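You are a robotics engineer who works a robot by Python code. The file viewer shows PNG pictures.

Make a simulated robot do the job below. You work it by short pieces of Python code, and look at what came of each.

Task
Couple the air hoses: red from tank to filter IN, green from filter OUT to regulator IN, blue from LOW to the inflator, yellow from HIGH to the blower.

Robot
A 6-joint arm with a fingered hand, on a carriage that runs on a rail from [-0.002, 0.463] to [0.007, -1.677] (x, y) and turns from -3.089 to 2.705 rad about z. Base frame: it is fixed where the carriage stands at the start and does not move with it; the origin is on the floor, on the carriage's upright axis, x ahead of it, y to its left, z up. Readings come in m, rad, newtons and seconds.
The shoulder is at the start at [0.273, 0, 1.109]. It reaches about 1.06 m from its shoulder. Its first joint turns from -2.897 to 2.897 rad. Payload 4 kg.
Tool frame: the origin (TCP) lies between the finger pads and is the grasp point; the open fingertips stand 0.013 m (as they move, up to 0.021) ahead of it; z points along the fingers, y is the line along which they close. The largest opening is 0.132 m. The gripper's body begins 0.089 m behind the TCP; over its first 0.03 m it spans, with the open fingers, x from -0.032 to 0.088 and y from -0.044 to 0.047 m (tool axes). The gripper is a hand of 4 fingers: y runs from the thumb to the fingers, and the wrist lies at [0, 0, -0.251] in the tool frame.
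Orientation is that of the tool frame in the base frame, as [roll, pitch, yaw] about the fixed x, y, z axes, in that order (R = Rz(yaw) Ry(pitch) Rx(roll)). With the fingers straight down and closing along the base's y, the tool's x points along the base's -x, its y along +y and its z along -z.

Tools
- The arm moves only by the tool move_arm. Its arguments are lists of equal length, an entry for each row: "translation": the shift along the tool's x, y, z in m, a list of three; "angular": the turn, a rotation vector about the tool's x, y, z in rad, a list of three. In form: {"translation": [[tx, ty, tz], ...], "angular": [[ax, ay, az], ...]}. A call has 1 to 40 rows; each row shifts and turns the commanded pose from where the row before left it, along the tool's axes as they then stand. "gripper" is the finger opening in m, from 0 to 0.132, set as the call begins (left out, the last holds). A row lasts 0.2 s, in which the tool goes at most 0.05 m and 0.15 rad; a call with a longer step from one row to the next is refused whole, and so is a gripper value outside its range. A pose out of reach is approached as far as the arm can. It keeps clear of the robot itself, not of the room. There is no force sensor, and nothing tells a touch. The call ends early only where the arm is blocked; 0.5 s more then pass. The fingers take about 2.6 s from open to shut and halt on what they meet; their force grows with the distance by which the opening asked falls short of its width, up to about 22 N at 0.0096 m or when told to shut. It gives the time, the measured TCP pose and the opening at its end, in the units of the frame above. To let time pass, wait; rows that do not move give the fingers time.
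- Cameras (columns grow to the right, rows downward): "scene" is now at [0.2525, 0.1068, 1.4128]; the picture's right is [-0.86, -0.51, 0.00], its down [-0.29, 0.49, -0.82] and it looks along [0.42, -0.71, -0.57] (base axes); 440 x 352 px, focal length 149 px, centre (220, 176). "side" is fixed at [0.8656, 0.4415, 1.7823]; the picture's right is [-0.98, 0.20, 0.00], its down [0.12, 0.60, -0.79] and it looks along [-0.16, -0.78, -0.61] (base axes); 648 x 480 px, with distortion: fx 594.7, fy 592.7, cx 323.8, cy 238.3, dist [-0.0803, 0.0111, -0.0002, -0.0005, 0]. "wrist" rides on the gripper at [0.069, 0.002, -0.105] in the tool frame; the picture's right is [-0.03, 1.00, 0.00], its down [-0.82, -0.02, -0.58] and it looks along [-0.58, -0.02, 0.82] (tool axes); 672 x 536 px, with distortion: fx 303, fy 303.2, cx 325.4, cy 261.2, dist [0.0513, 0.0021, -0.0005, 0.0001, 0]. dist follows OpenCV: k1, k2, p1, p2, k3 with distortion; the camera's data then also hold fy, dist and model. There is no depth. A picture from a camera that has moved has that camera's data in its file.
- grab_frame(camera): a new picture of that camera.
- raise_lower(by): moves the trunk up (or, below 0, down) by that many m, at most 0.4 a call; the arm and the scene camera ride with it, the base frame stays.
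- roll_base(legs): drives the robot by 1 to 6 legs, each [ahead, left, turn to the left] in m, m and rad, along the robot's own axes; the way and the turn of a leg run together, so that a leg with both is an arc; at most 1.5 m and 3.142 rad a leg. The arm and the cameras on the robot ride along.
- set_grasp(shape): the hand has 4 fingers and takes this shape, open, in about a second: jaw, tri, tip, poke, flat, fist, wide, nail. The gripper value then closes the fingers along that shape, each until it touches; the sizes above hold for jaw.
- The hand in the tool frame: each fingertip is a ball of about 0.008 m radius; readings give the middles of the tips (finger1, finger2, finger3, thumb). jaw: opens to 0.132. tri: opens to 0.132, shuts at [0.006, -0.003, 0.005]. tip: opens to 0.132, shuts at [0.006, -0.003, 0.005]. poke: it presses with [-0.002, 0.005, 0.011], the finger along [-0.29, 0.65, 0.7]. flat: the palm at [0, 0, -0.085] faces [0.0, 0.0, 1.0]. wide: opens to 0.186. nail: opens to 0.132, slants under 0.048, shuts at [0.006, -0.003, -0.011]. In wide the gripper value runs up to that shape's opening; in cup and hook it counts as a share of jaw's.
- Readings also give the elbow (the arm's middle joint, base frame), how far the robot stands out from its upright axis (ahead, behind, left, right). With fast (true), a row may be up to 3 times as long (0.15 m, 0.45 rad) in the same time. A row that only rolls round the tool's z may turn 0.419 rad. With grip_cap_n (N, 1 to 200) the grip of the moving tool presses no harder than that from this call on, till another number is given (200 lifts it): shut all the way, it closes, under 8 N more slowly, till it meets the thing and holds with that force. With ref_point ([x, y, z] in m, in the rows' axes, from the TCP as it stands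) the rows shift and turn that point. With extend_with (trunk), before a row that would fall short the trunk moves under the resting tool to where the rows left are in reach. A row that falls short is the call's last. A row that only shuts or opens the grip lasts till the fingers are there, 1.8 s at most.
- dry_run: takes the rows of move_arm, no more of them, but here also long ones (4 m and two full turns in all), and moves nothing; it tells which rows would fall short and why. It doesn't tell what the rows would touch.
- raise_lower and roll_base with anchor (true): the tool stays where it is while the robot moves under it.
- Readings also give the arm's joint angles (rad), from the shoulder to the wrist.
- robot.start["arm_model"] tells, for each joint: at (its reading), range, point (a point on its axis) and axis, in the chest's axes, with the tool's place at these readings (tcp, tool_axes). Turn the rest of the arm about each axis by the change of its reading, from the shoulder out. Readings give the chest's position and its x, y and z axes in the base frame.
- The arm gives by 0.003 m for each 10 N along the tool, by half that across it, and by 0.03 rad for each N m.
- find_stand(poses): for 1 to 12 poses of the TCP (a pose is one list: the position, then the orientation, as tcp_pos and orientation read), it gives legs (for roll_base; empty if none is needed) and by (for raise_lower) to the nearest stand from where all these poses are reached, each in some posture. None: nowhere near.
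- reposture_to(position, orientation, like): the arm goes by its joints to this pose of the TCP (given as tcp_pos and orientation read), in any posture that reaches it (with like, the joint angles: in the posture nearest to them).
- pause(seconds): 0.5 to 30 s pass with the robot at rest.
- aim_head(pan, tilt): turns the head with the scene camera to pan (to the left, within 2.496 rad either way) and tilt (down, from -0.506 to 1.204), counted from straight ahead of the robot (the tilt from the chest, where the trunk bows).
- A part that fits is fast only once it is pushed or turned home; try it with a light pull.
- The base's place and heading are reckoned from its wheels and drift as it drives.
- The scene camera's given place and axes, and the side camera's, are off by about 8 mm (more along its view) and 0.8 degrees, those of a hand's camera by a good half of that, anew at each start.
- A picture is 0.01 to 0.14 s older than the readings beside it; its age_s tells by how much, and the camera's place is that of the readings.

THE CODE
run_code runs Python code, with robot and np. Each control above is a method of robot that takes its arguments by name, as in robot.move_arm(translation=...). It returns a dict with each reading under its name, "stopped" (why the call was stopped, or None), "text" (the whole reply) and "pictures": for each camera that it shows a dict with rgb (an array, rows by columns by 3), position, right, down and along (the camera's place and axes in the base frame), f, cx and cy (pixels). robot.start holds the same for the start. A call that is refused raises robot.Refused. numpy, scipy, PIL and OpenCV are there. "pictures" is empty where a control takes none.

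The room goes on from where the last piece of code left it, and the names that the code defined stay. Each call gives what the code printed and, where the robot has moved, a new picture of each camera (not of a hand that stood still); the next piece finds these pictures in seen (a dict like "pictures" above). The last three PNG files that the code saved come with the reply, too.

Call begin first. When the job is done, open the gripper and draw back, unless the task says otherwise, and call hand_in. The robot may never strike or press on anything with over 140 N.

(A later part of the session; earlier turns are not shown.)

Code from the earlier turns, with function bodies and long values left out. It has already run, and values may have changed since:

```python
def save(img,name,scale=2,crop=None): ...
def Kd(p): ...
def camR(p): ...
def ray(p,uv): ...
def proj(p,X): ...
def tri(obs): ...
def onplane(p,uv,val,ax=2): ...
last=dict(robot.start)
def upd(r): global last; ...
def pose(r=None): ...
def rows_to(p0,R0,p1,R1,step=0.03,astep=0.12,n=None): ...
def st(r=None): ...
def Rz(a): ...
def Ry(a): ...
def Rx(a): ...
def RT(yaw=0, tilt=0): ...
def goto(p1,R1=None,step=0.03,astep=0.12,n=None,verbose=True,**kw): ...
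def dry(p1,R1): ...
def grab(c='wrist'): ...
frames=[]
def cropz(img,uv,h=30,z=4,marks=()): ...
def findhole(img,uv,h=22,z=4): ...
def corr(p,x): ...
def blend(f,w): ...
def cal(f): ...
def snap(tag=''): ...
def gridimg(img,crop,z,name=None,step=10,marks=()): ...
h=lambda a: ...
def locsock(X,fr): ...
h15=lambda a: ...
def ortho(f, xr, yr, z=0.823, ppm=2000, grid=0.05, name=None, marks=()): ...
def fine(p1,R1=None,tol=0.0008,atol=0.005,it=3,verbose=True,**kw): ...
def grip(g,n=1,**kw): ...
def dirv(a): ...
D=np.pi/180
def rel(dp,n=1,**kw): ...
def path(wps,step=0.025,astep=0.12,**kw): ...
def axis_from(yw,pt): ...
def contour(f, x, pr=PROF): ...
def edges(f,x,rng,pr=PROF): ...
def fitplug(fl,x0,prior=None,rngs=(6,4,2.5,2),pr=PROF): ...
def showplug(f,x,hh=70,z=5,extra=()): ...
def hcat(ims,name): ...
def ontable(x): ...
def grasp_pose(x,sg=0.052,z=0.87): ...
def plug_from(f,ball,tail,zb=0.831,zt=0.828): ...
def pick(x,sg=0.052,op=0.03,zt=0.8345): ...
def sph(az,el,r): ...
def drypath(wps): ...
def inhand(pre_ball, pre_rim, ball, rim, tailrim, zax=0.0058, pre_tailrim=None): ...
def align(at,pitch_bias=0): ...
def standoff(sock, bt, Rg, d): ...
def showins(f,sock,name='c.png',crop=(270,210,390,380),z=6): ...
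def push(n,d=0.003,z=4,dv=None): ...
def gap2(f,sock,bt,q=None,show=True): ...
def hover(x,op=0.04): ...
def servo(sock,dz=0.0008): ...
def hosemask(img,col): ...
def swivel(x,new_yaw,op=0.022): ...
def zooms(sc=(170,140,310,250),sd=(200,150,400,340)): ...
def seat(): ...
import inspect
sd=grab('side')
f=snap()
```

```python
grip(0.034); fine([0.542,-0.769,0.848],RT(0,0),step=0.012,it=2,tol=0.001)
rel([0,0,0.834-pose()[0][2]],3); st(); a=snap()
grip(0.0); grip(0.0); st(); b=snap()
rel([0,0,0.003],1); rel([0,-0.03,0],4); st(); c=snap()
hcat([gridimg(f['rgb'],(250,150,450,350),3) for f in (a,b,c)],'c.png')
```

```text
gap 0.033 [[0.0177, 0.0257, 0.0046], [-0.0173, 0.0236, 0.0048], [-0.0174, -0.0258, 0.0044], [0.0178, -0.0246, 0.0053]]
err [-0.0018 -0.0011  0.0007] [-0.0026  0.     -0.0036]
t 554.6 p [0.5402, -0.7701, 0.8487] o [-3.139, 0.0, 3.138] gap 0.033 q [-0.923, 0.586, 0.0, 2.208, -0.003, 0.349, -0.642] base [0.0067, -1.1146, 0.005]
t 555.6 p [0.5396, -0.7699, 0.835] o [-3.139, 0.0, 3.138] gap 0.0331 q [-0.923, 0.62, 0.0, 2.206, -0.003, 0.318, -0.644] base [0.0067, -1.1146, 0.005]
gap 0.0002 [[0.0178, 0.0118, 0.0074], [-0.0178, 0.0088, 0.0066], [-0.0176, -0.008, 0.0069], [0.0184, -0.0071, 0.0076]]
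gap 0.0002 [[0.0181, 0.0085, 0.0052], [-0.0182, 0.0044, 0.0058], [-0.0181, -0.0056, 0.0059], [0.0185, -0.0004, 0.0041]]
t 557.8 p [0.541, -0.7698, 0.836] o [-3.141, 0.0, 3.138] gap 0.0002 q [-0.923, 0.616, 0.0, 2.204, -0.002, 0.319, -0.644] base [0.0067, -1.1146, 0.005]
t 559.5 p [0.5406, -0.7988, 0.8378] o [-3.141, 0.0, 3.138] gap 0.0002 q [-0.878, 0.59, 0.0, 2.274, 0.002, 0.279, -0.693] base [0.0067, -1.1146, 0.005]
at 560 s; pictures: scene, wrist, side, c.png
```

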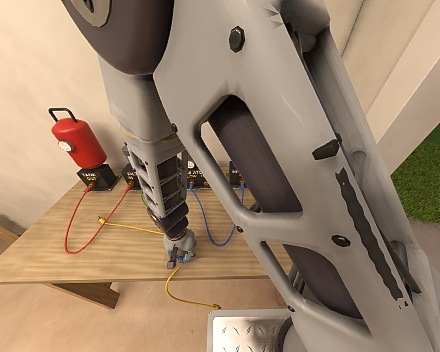

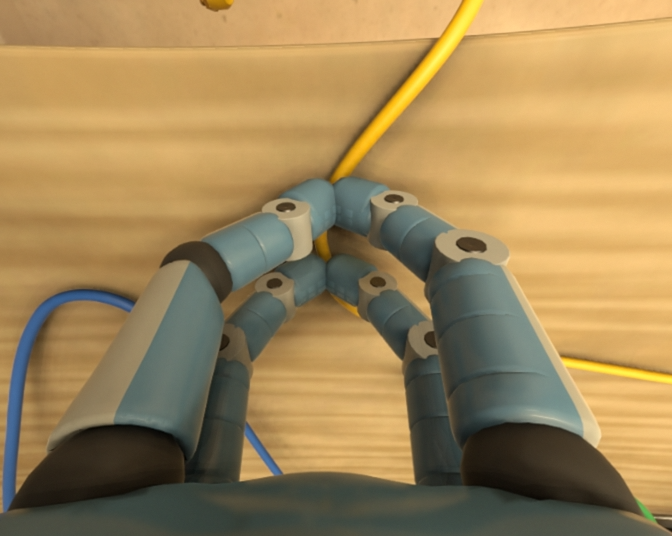

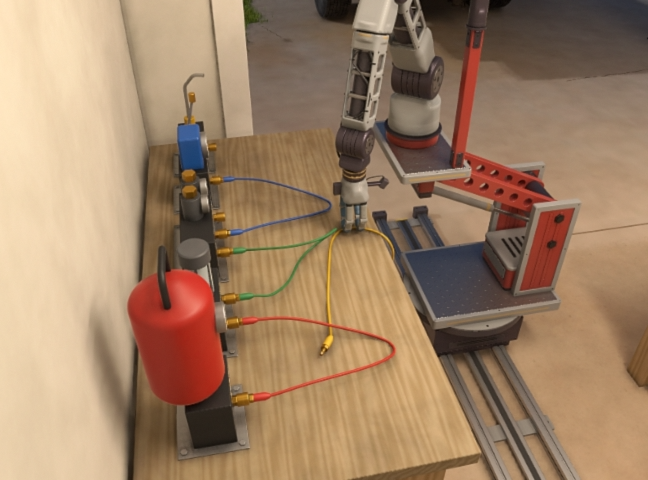

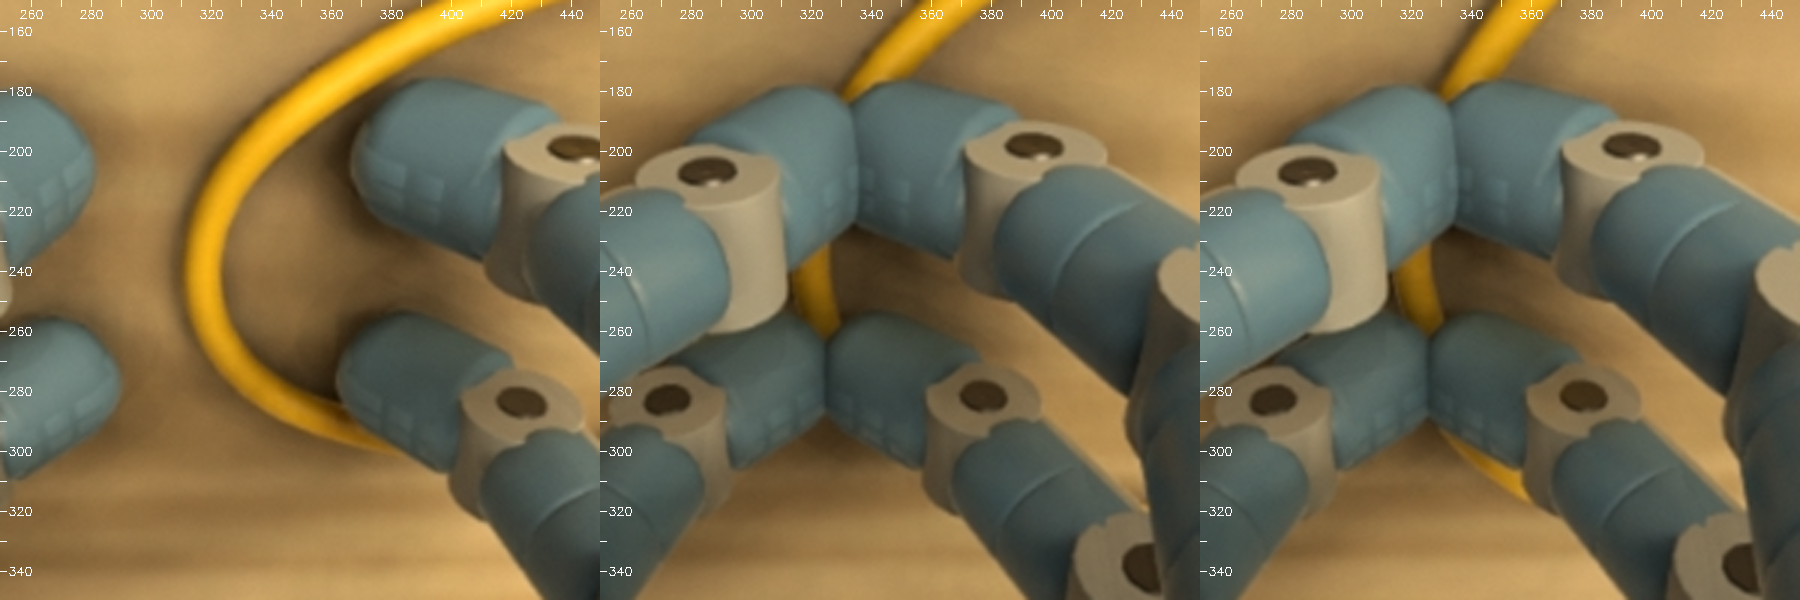

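```python
sc=grab('scene'); sd=grab('side')
hcat([gridimg(sc['rgb'],(60,180,260,345),5,step=20),gridimg(sd['rgb'],(290,170,470,380),4,step=20)],'d.png')
print(last['fingertips'], last.keys())
```

```text
[[0.0178, 0.0076, 0.005], [-0.0182, 0.0044, 0.0058], [-0.0181, -0.0056, 0.0055], [0.0185, -0.0002, 0.0052]] dict_keys(['stopped', 'text', 'clock', 'tcp_pos', 'orientation', 'finger_gap', 'shape', 'fingertips', 'joint angles', 'elbow', 'trunk travel left (down, up)', 'robot x, y, heading', 'stands out', 'chest position', 'chest axes', 'head pan, tilt', 'pictures', 'arm_model', "joints allow a turn about the tool's z of", 'out of reach, approached as far as the arm can'])
at 562 s; pictures: d.png
```

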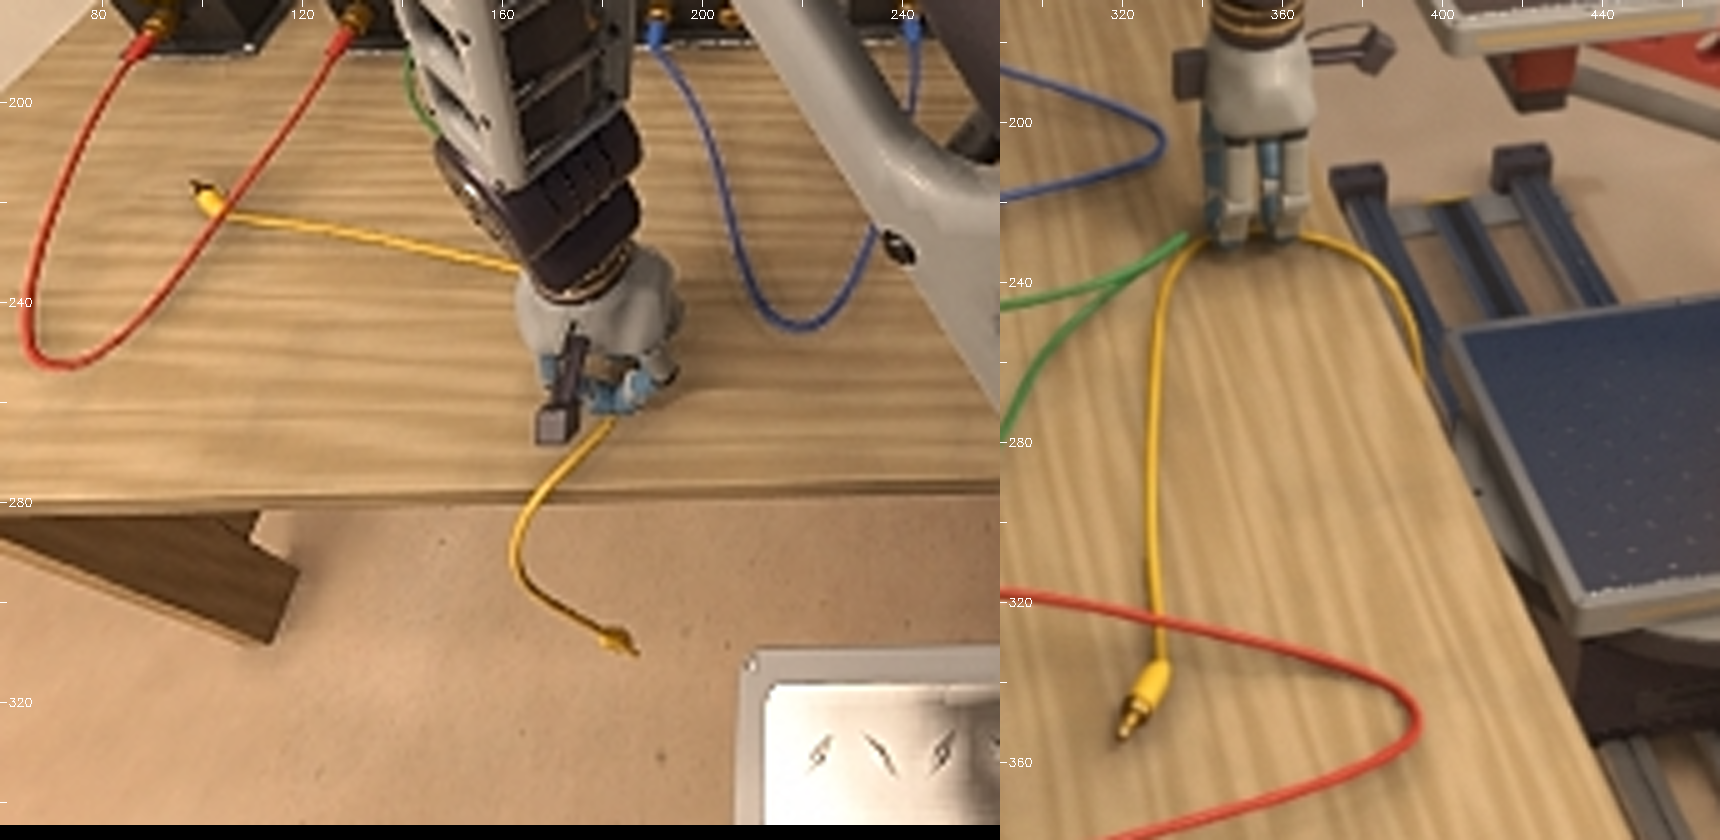

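```python
print(last['stands out'])
a=snap(); sa=grab('scene')
print(tri([(a,np.array([215,3.])),(sa,np.array([183,307.]))]))
rel([0,0,-0.0012],1); st(); print(last['fingertips'])
rel([0.02,0,0],4); st(); print(last['fingertips'])
b=snap(); sb=grab('scene')
hcat([gridimg(f['rgb'],(180,0,560,400),2,step=20) for f in (a,b)],'c.png')
hcat([gridimg(f['rgb'],(80,200,220,330),5,step=10) for f in (sa,sb)],'d.png')
```

```text
[0.596, 0.3, 1.808, 0.793]
(array([ 0.4275, -0.8244,  0.7896]), array([0.0357, 0.0357]))
t 564.3 p [0.5402, -0.7992, 0.8368] o [-3.139, 0.0, 3.138] gap 0.0002 q [-0.88, 0.592, 0.0, 2.272, -0.003, 0.279, -0.686] base [0.0067, -1.1146, 0.005]
[[0.0178, 0.0076, 0.005], [-0.0182, 0.0044, 0.0058], [-0.0181, -0.0056, 0.0055], [0.0185, -0.0002, 0.0052]]
t 565.4 p [0.5583, -0.8005, 0.8368] o [-3.139, -0.001, 3.138] gap 0.0002 q [-0.841, 0.604, 0.0, 2.238, 0.0, 0.302, -0.728] base [0.0067, -1.1146, 0.005]
[[0.0178, 0.0076, 0.005], [-0.0182, 0.0044, 0.0058], [-0.0181, -0.0056, 0.0055], [0.0185, -0.0002, 0.0052]]
at 566 s; pictures: scene, wrist, side, c.png, d.png
```

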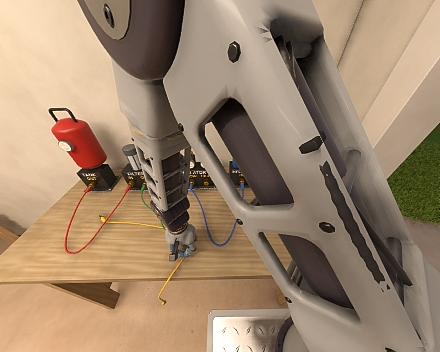

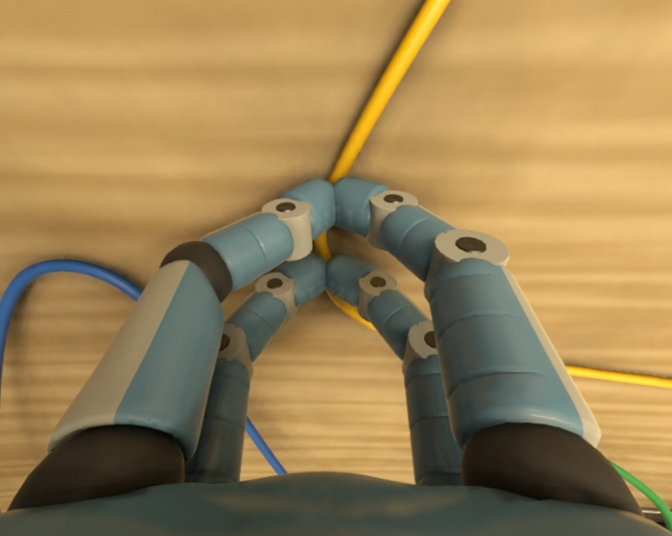

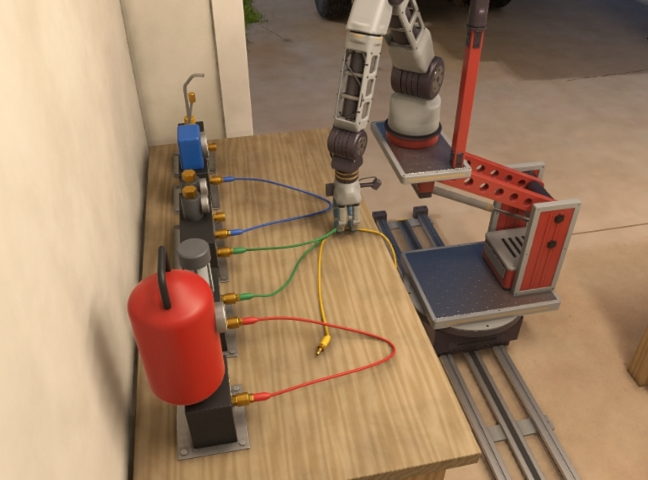

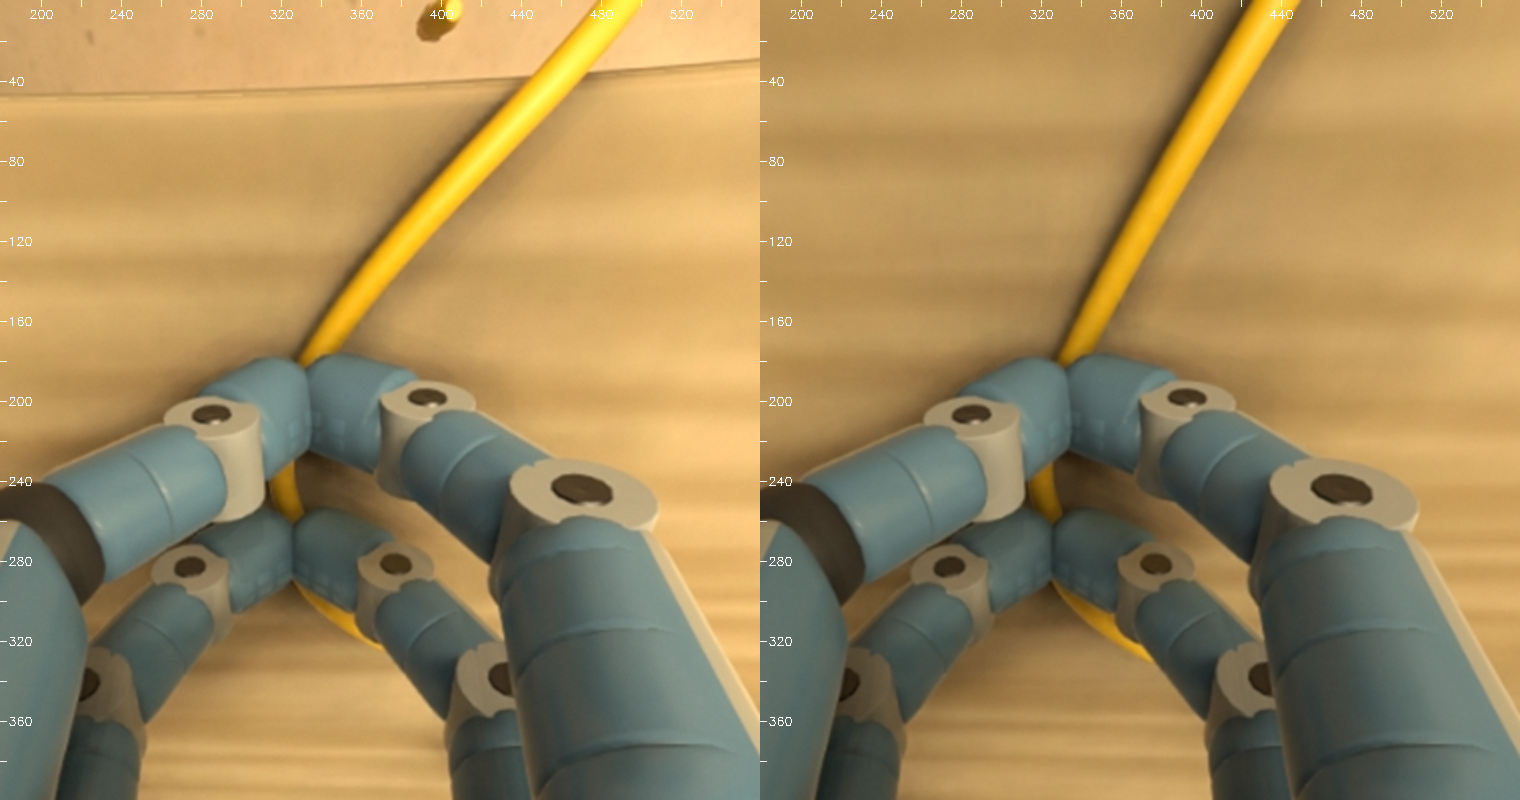

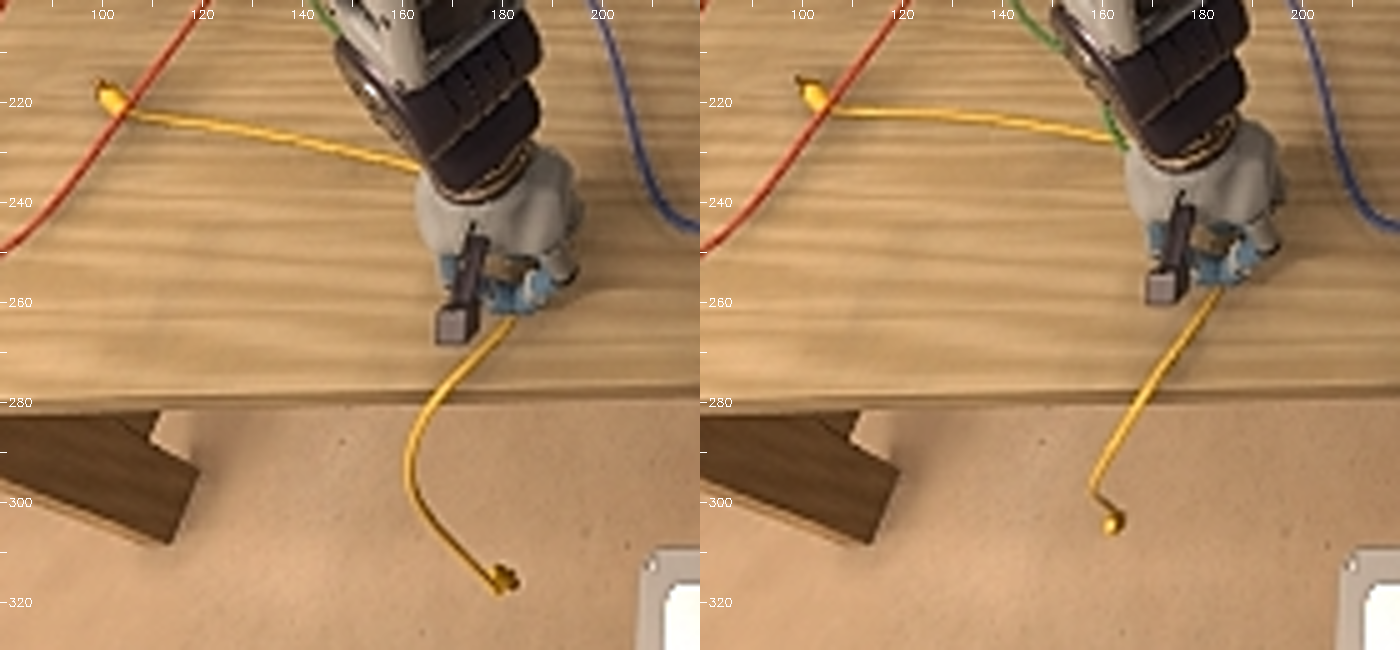

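```python
sd=grab('side'); b=snap()
ftop=[cal(q) for q in frames if abs(q['tcp'][0][2]-1.0836)<0.004 and abs(q['tcp'][0][1]+0.70)<0.004][-1]
print('blue tip',tri([(ftop,np.array([120,121.])),(b,np.array([62,265.]))]))
rel([-0.022,0,0],4); st()
r=upd(robot.roll_base(legs=[[0,-0.08,0]])); st(); print(last['fingertips'])
zooms(sc=(60,180,260,345),sd=(250,150,470,380))
```

```text
blue tip (array([ 0.5761, -0.9297,  0.8204]), array([0.0004, 0.0004]))
t 568.7 p [0.5368, -0.7979, 0.8373] o [-3.139, 0.0, 3.138] gap 0.0002 q [-0.885, 0.59, 0.0, 2.278, -0.005, 0.274, -0.679] base [0.0067, -1.1146, 0.005]
t 570.0 p [0.5391, -0.8793, 0.8357] o [-3.139, 0.0, 3.138] gap 0.0002 q [-0.885, 0.59, 0.0, 2.278, -0.002, 0.276, -0.684] base [0.005, -1.1912, -0.001]
[[0.0178, 0.0076, 0.005], [-0.0182, 0.0044, 0.0058], [-0.0181, -0.0056, 0.0055], [0.0185, -0.0002, 0.0052]]
at 570 s; pictures: scene, wrist, side, d.png
```

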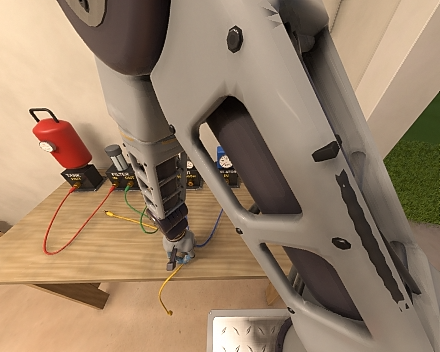

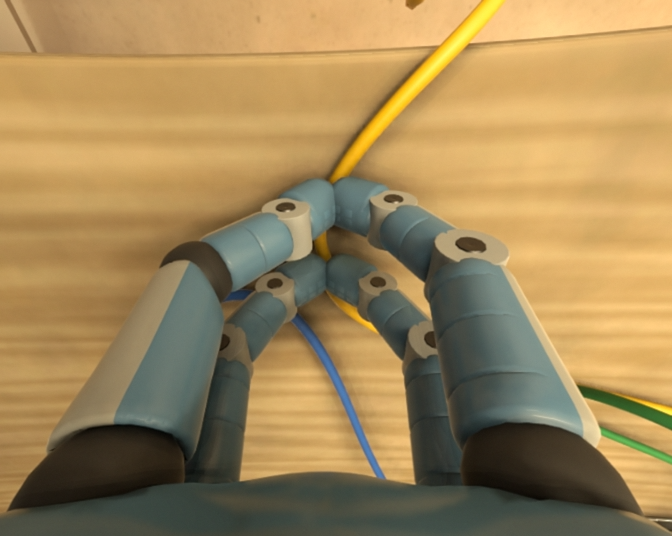

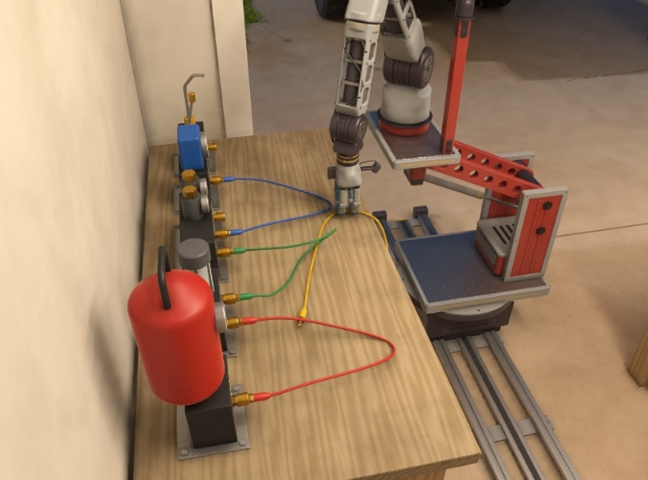

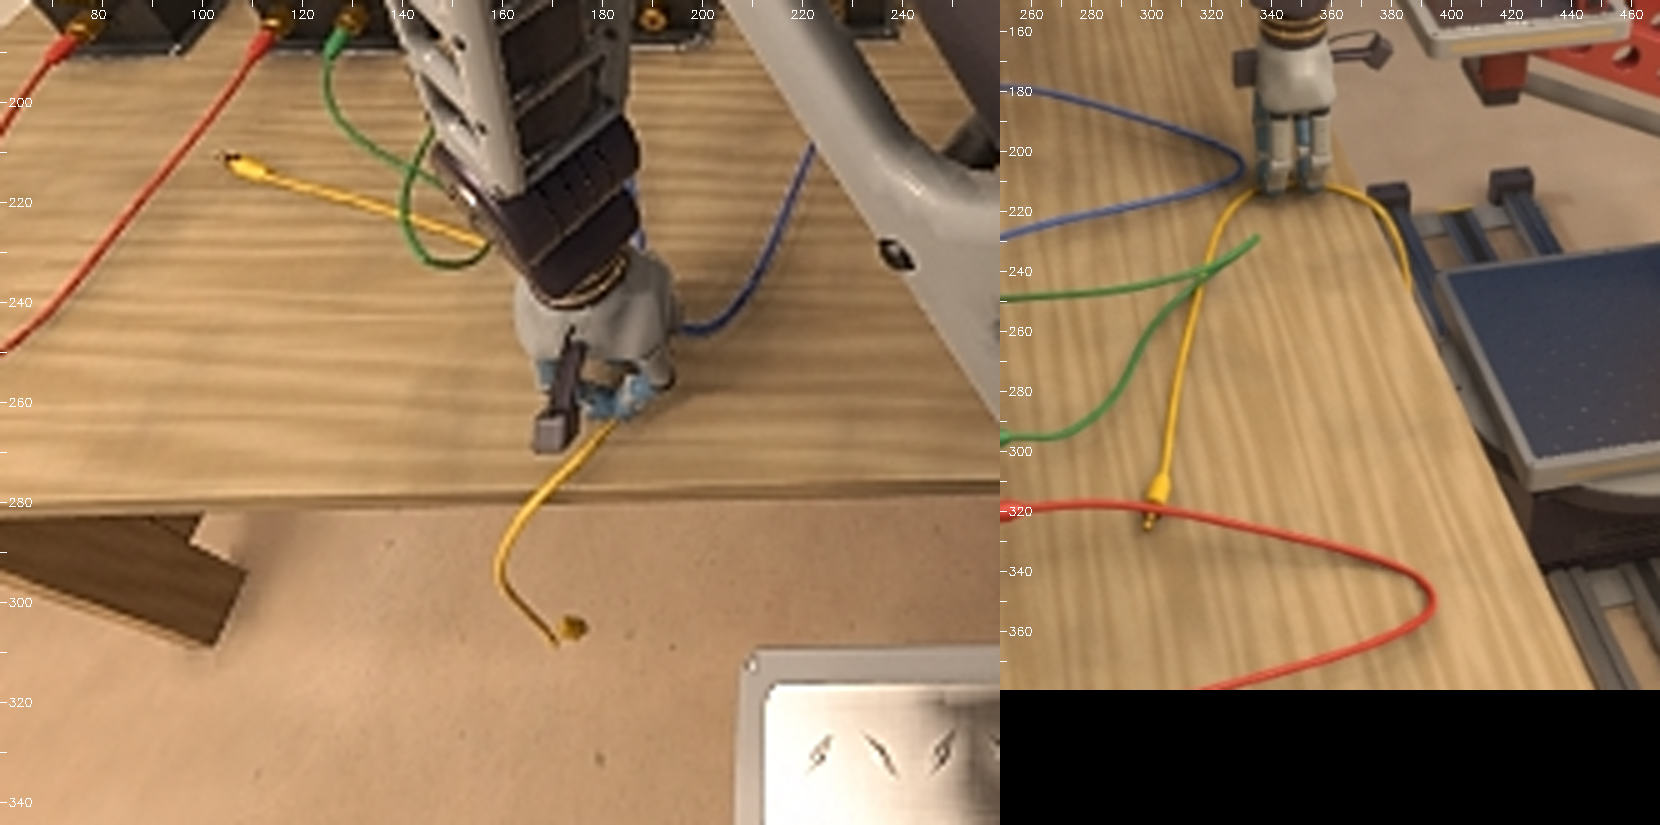

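```python
def slide(dp,dyaw=0,n=6):
    p,R=pose(); 
    T,A=rows_to(p,R,p+np.array(dp,float),Rz(dyaw)@R,0.03,0.12,n)
    r=upd(robot.move_arm(translation=T,angular=A)); st(); print(last['fingertips']); return r
slide([-0.012,-0.005,0.0005],17*D,8)
zooms(sc=(60,180,260,345),sd=(250,150,470,380))
```

```text
t 574.1 p [0.5253, -0.8849, 0.8371] o [3.141, 0.001, -2.852] gap 0.0002 q [-0.901, 0.574, 0.0, 2.314, -0.003, 0.253, -0.96] base [0.005, -1.1917, -0.001]
[[0.0178, 0.0076, 0.005], [-0.0182, 0.0044, 0.0058], [-0.0181, -0.0056, 0.0055], [0.0185, -0.0002, 0.0052]]
at 574 s; pictures: scene, wrist, side, d.png
```

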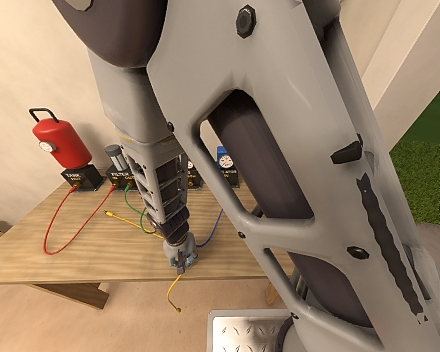

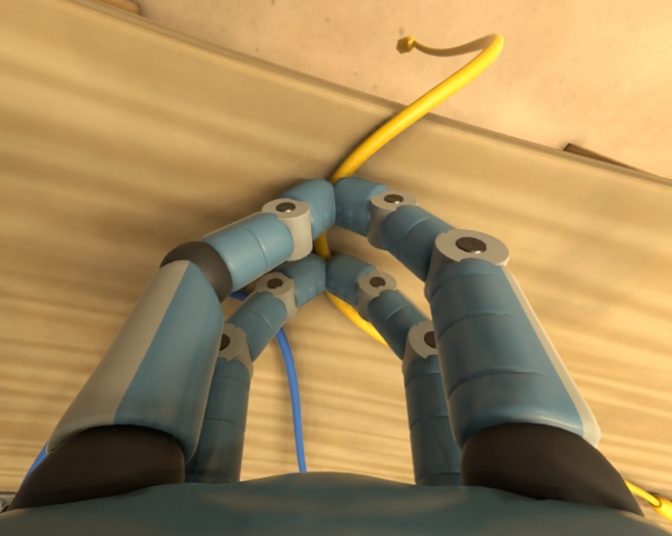

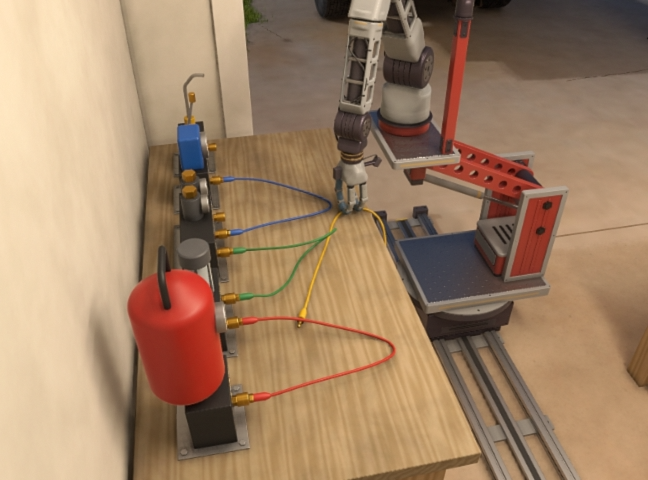

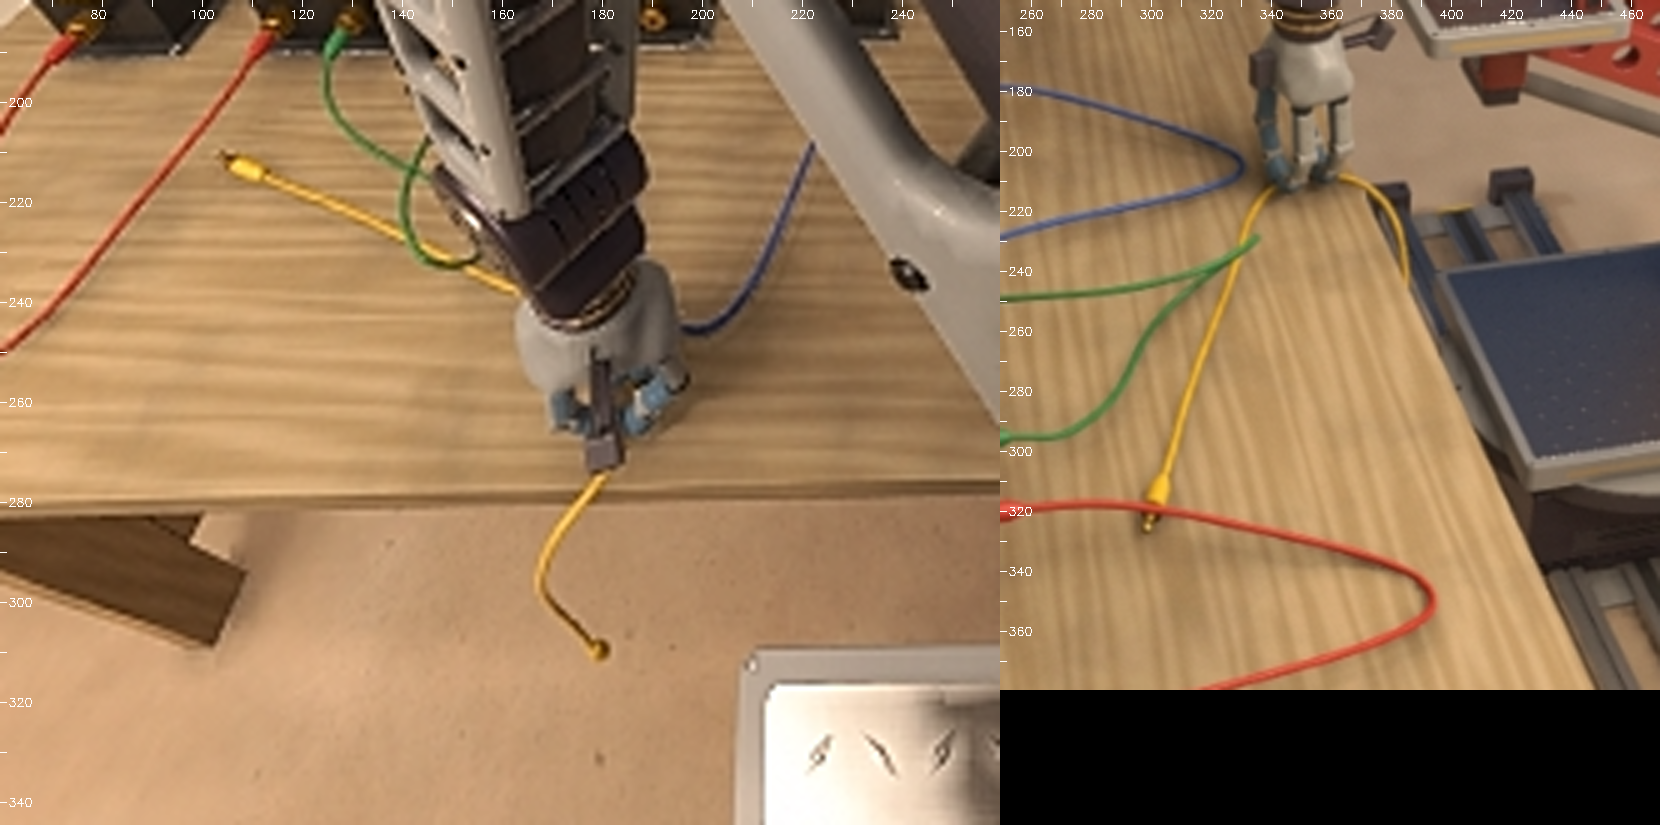

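```python
for k in range(2):
    r=upd(robot.roll_base(legs=[[0,-0.07,0]])); st(); print(last['fingertips'])
zooms(sc=(60,180,280,345),sd=(230,130,450,380))
```

```text
t 577.4 p [0.5258, -0.9549, 0.8381] o [3.141, -0.001, -2.852] gap 0.0002 q [-0.899, 0.574, 0.0, 2.314, -0.002, 0.253, -0.962] base [0.0028, -1.2657, 0.001]
[[0.0178, 0.0076, 0.005], [-0.0182, 0.0044, 0.0058], [-0.0181, -0.0056, 0.0055], [0.0185, -0.0002, 0.0052]]
t 578.6 p [0.5262, -1.0233, 0.8382] o [3.141, -0.001, -2.852] gap 0.0002 q [-0.899, 0.572, 0.0, 2.314, -0.002, 0.255, -0.962] base [0.0072, -1.3361, -0.001]
[[0.0178, 0.0076, 0.005], [-0.0182, 0.0044, 0.0058], [-0.0181, -0.0056, 0.0055], [0.0185, -0.0002, 0.0052]]
at 579 s; pictures: scene, wrist, side, d.png
```

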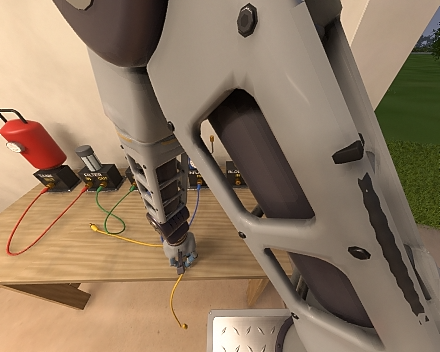

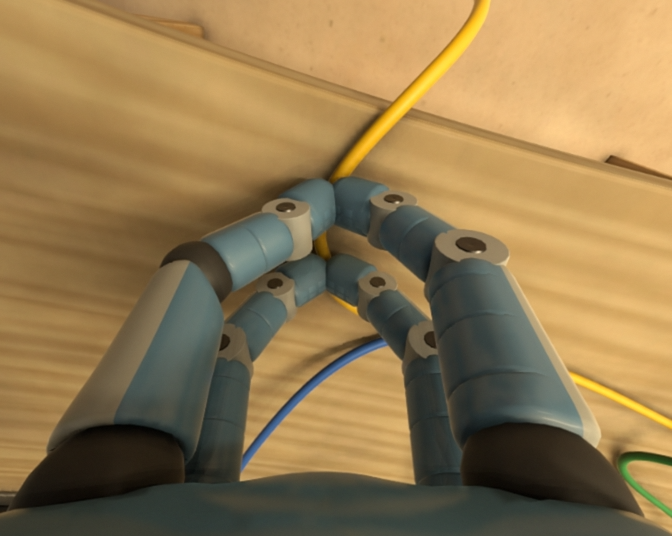

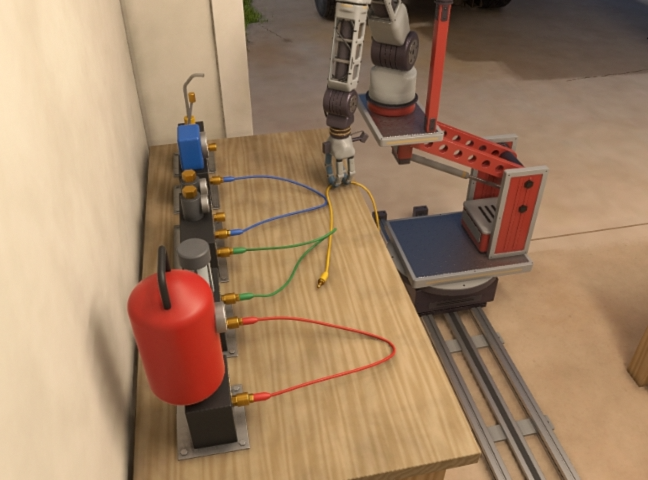

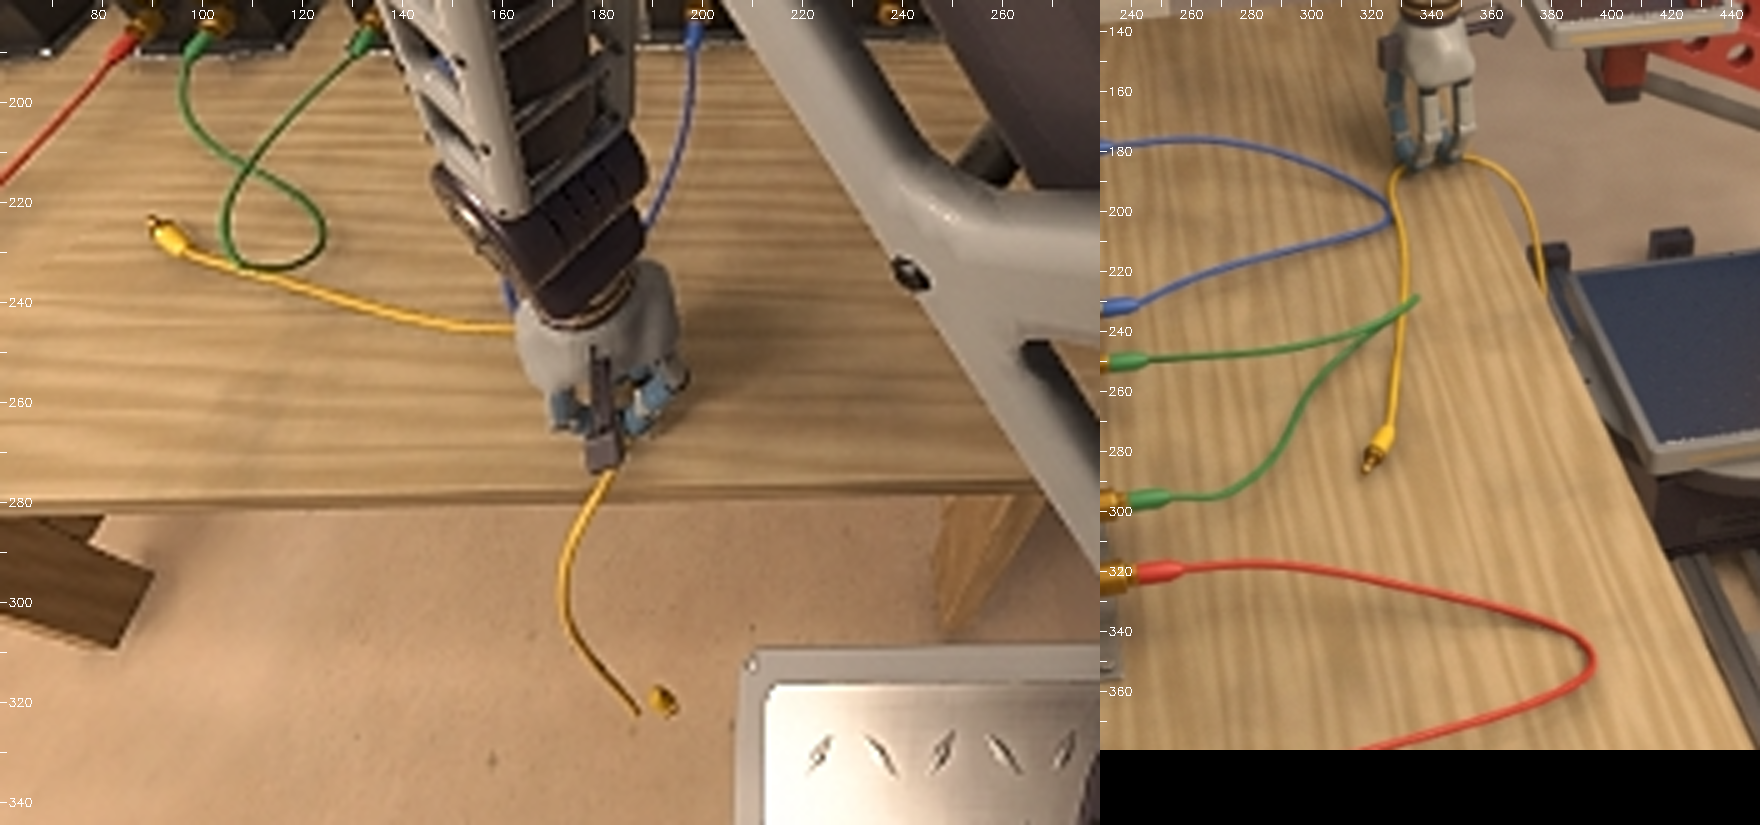

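```python
slide([0.01,-0.01,-0.001],0,3)
r=upd(robot.roll_base(legs=[[0,-0.09,0]])); st()
z=0.8372
p=pose()[0]; slide([0.07,-0.05,z-p[2]],10*D,10)
p=pose()[0]; slide([0.07,-0.05,z-p[2]],10*D,10)
zooms(sc=(80,160,300,345),sd=(200,110,420,330))
```

```text
t 581.7 p [0.5365, -1.0355, 0.8385] o [3.139, 0.001, -2.852] gap 0.0002 q [-0.864, 0.574, 0.0, 2.318, 0.002, 0.248, -1.0] base [0.0072, -1.3365, -0.001]
[[0.0178, 0.0076, 0.005], [-0.0182, 0.0044, 0.0058], [-0.0181, -0.0056, 0.0055], [0.0185, -0.0002, 0.0052]]
t 583.0 p [0.5369, -1.1233, 0.8382] o [3.141, 0.001, -2.852] gap 0.0002 q [-0.864, 0.572, 0.0, 2.32, -0.002, 0.25, -0.998] base [0.0045, -1.4174, -0.001]
t 585.4 p [0.6063, -1.1734, 0.8366] o [-3.141, 0.001, -2.683] gap 0.0002 q [-0.653, 0.592, 0.0, 2.271, 0.003, 0.281, -1.384] base [0.0045, -1.4179, -0.001]
[[0.0178, 0.0076, 0.005], [-0.0182, 0.0044, 0.0058], [-0.0181, -0.0056, 0.0055], [0.0193, -0.001, 0.0046]]
t 587.9 p [0.6759, -1.2232, 0.8387] o [3.141, 0.001, -2.506] gap 0.0002 q [-0.469, 0.625, 0.0, 2.173, 0.0, 0.346, -1.74] base [0.0045, -1.4179, -0.001]
[[0.0178, 0.0076, 0.005], [-0.0182, 0.0044, 0.0058], [-0.0181, -0.0056, 0.0055], [0.0193, -0.001, 0.0046]]
at 588 s; pictures: scene, wrist, side, d.png
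```

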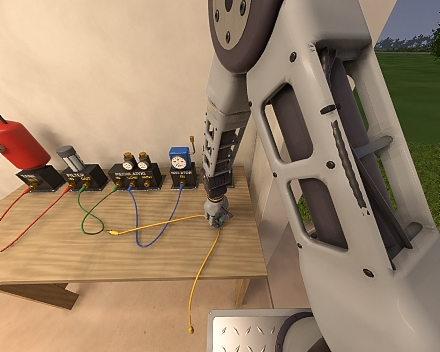

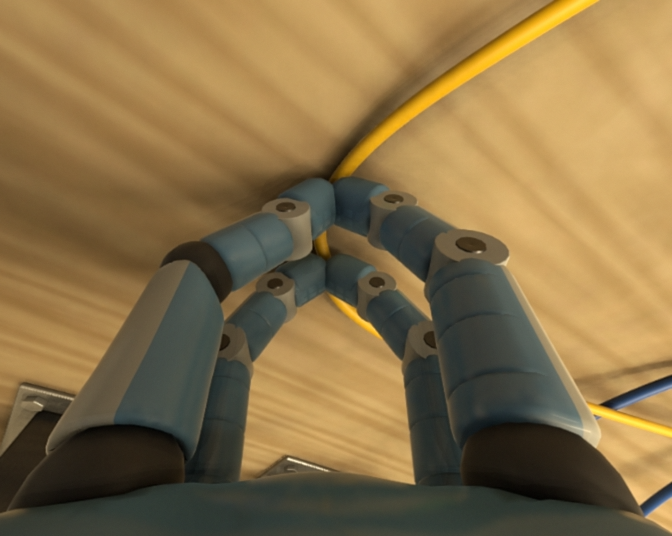

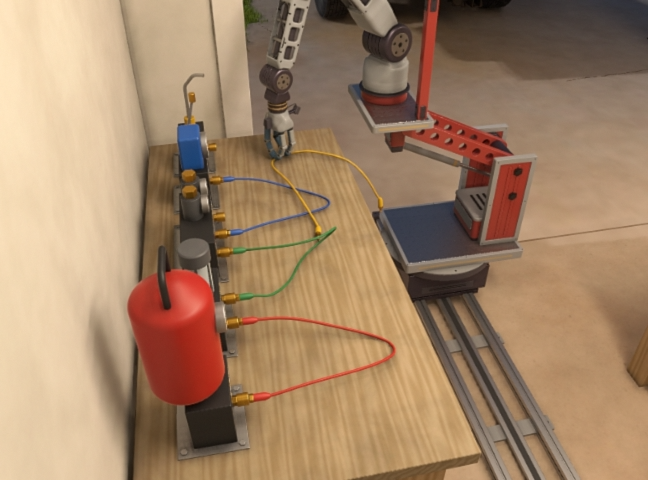

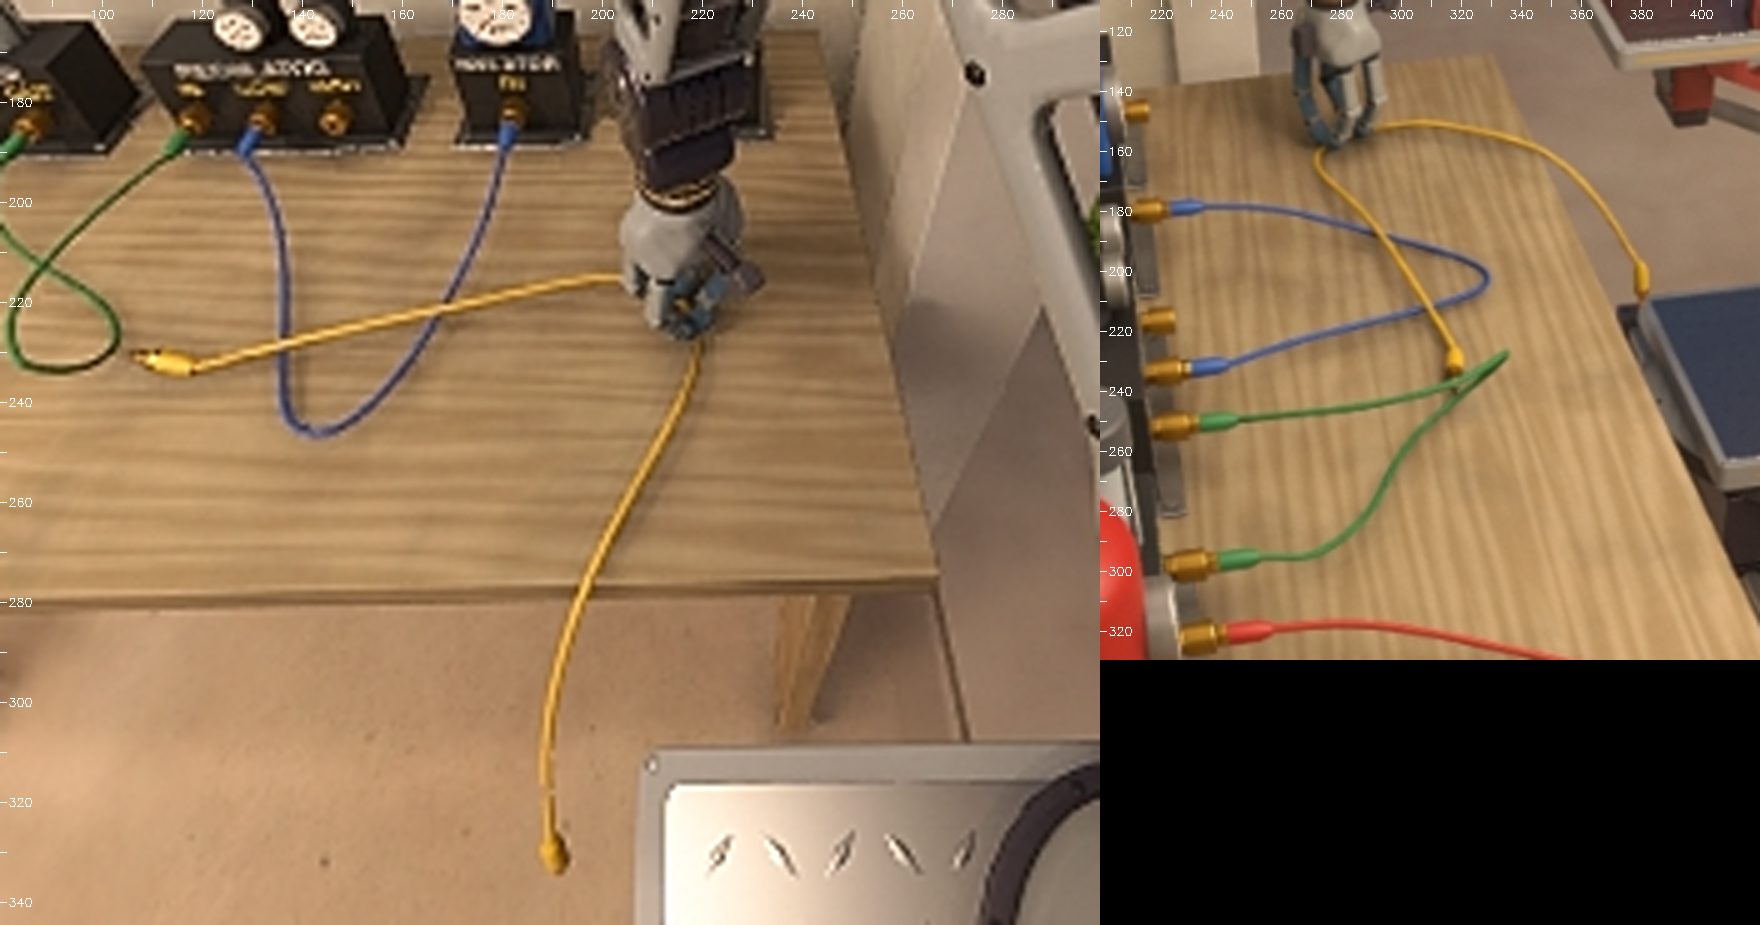

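```python
p=pose()[0]; slide([0.06,-0.045,z-p[2]],6*D,10)
p=pose()[0]; slide([0.05,-0.04,z-p[2]],6*D,10)
zooms(sc=(80,140,300,325),sd=(170,90,390,310))
```

```text
t 592.4 p [0.7374, -1.2666, 0.838] o [3.137, 0.002, -2.401] gap 0.0002 q [-0.328, 0.67, 0.0, 2.054, 0.01, 0.417, -1.997] base [0.0045, -1.4179, -0.001]
[[0.0178, 0.0076, 0.005], [-0.0186, 0.005, 0.0055], [-0.0181, -0.0056, 0.0055], [0.0193, -0.001, 0.0046]]
t 594.8 p [0.7869, -1.3068, 0.8359] o [3.138, 0.002, -2.295] gap 0.0002 q [-0.225, 0.721, 0.0, 1.934, 0.009, 0.489, -2.203] base [0.0045, -1.4179, -0.001]
[[0.0177, 0.0077, 0.0061], [-0.0186, 0.005, 0.0055], [-0.0181, -0.0056, 0.0055], [0.0193, -0.001, 0.0046]]
at 595 s; pictures: scene, wrist, side, d.png
```

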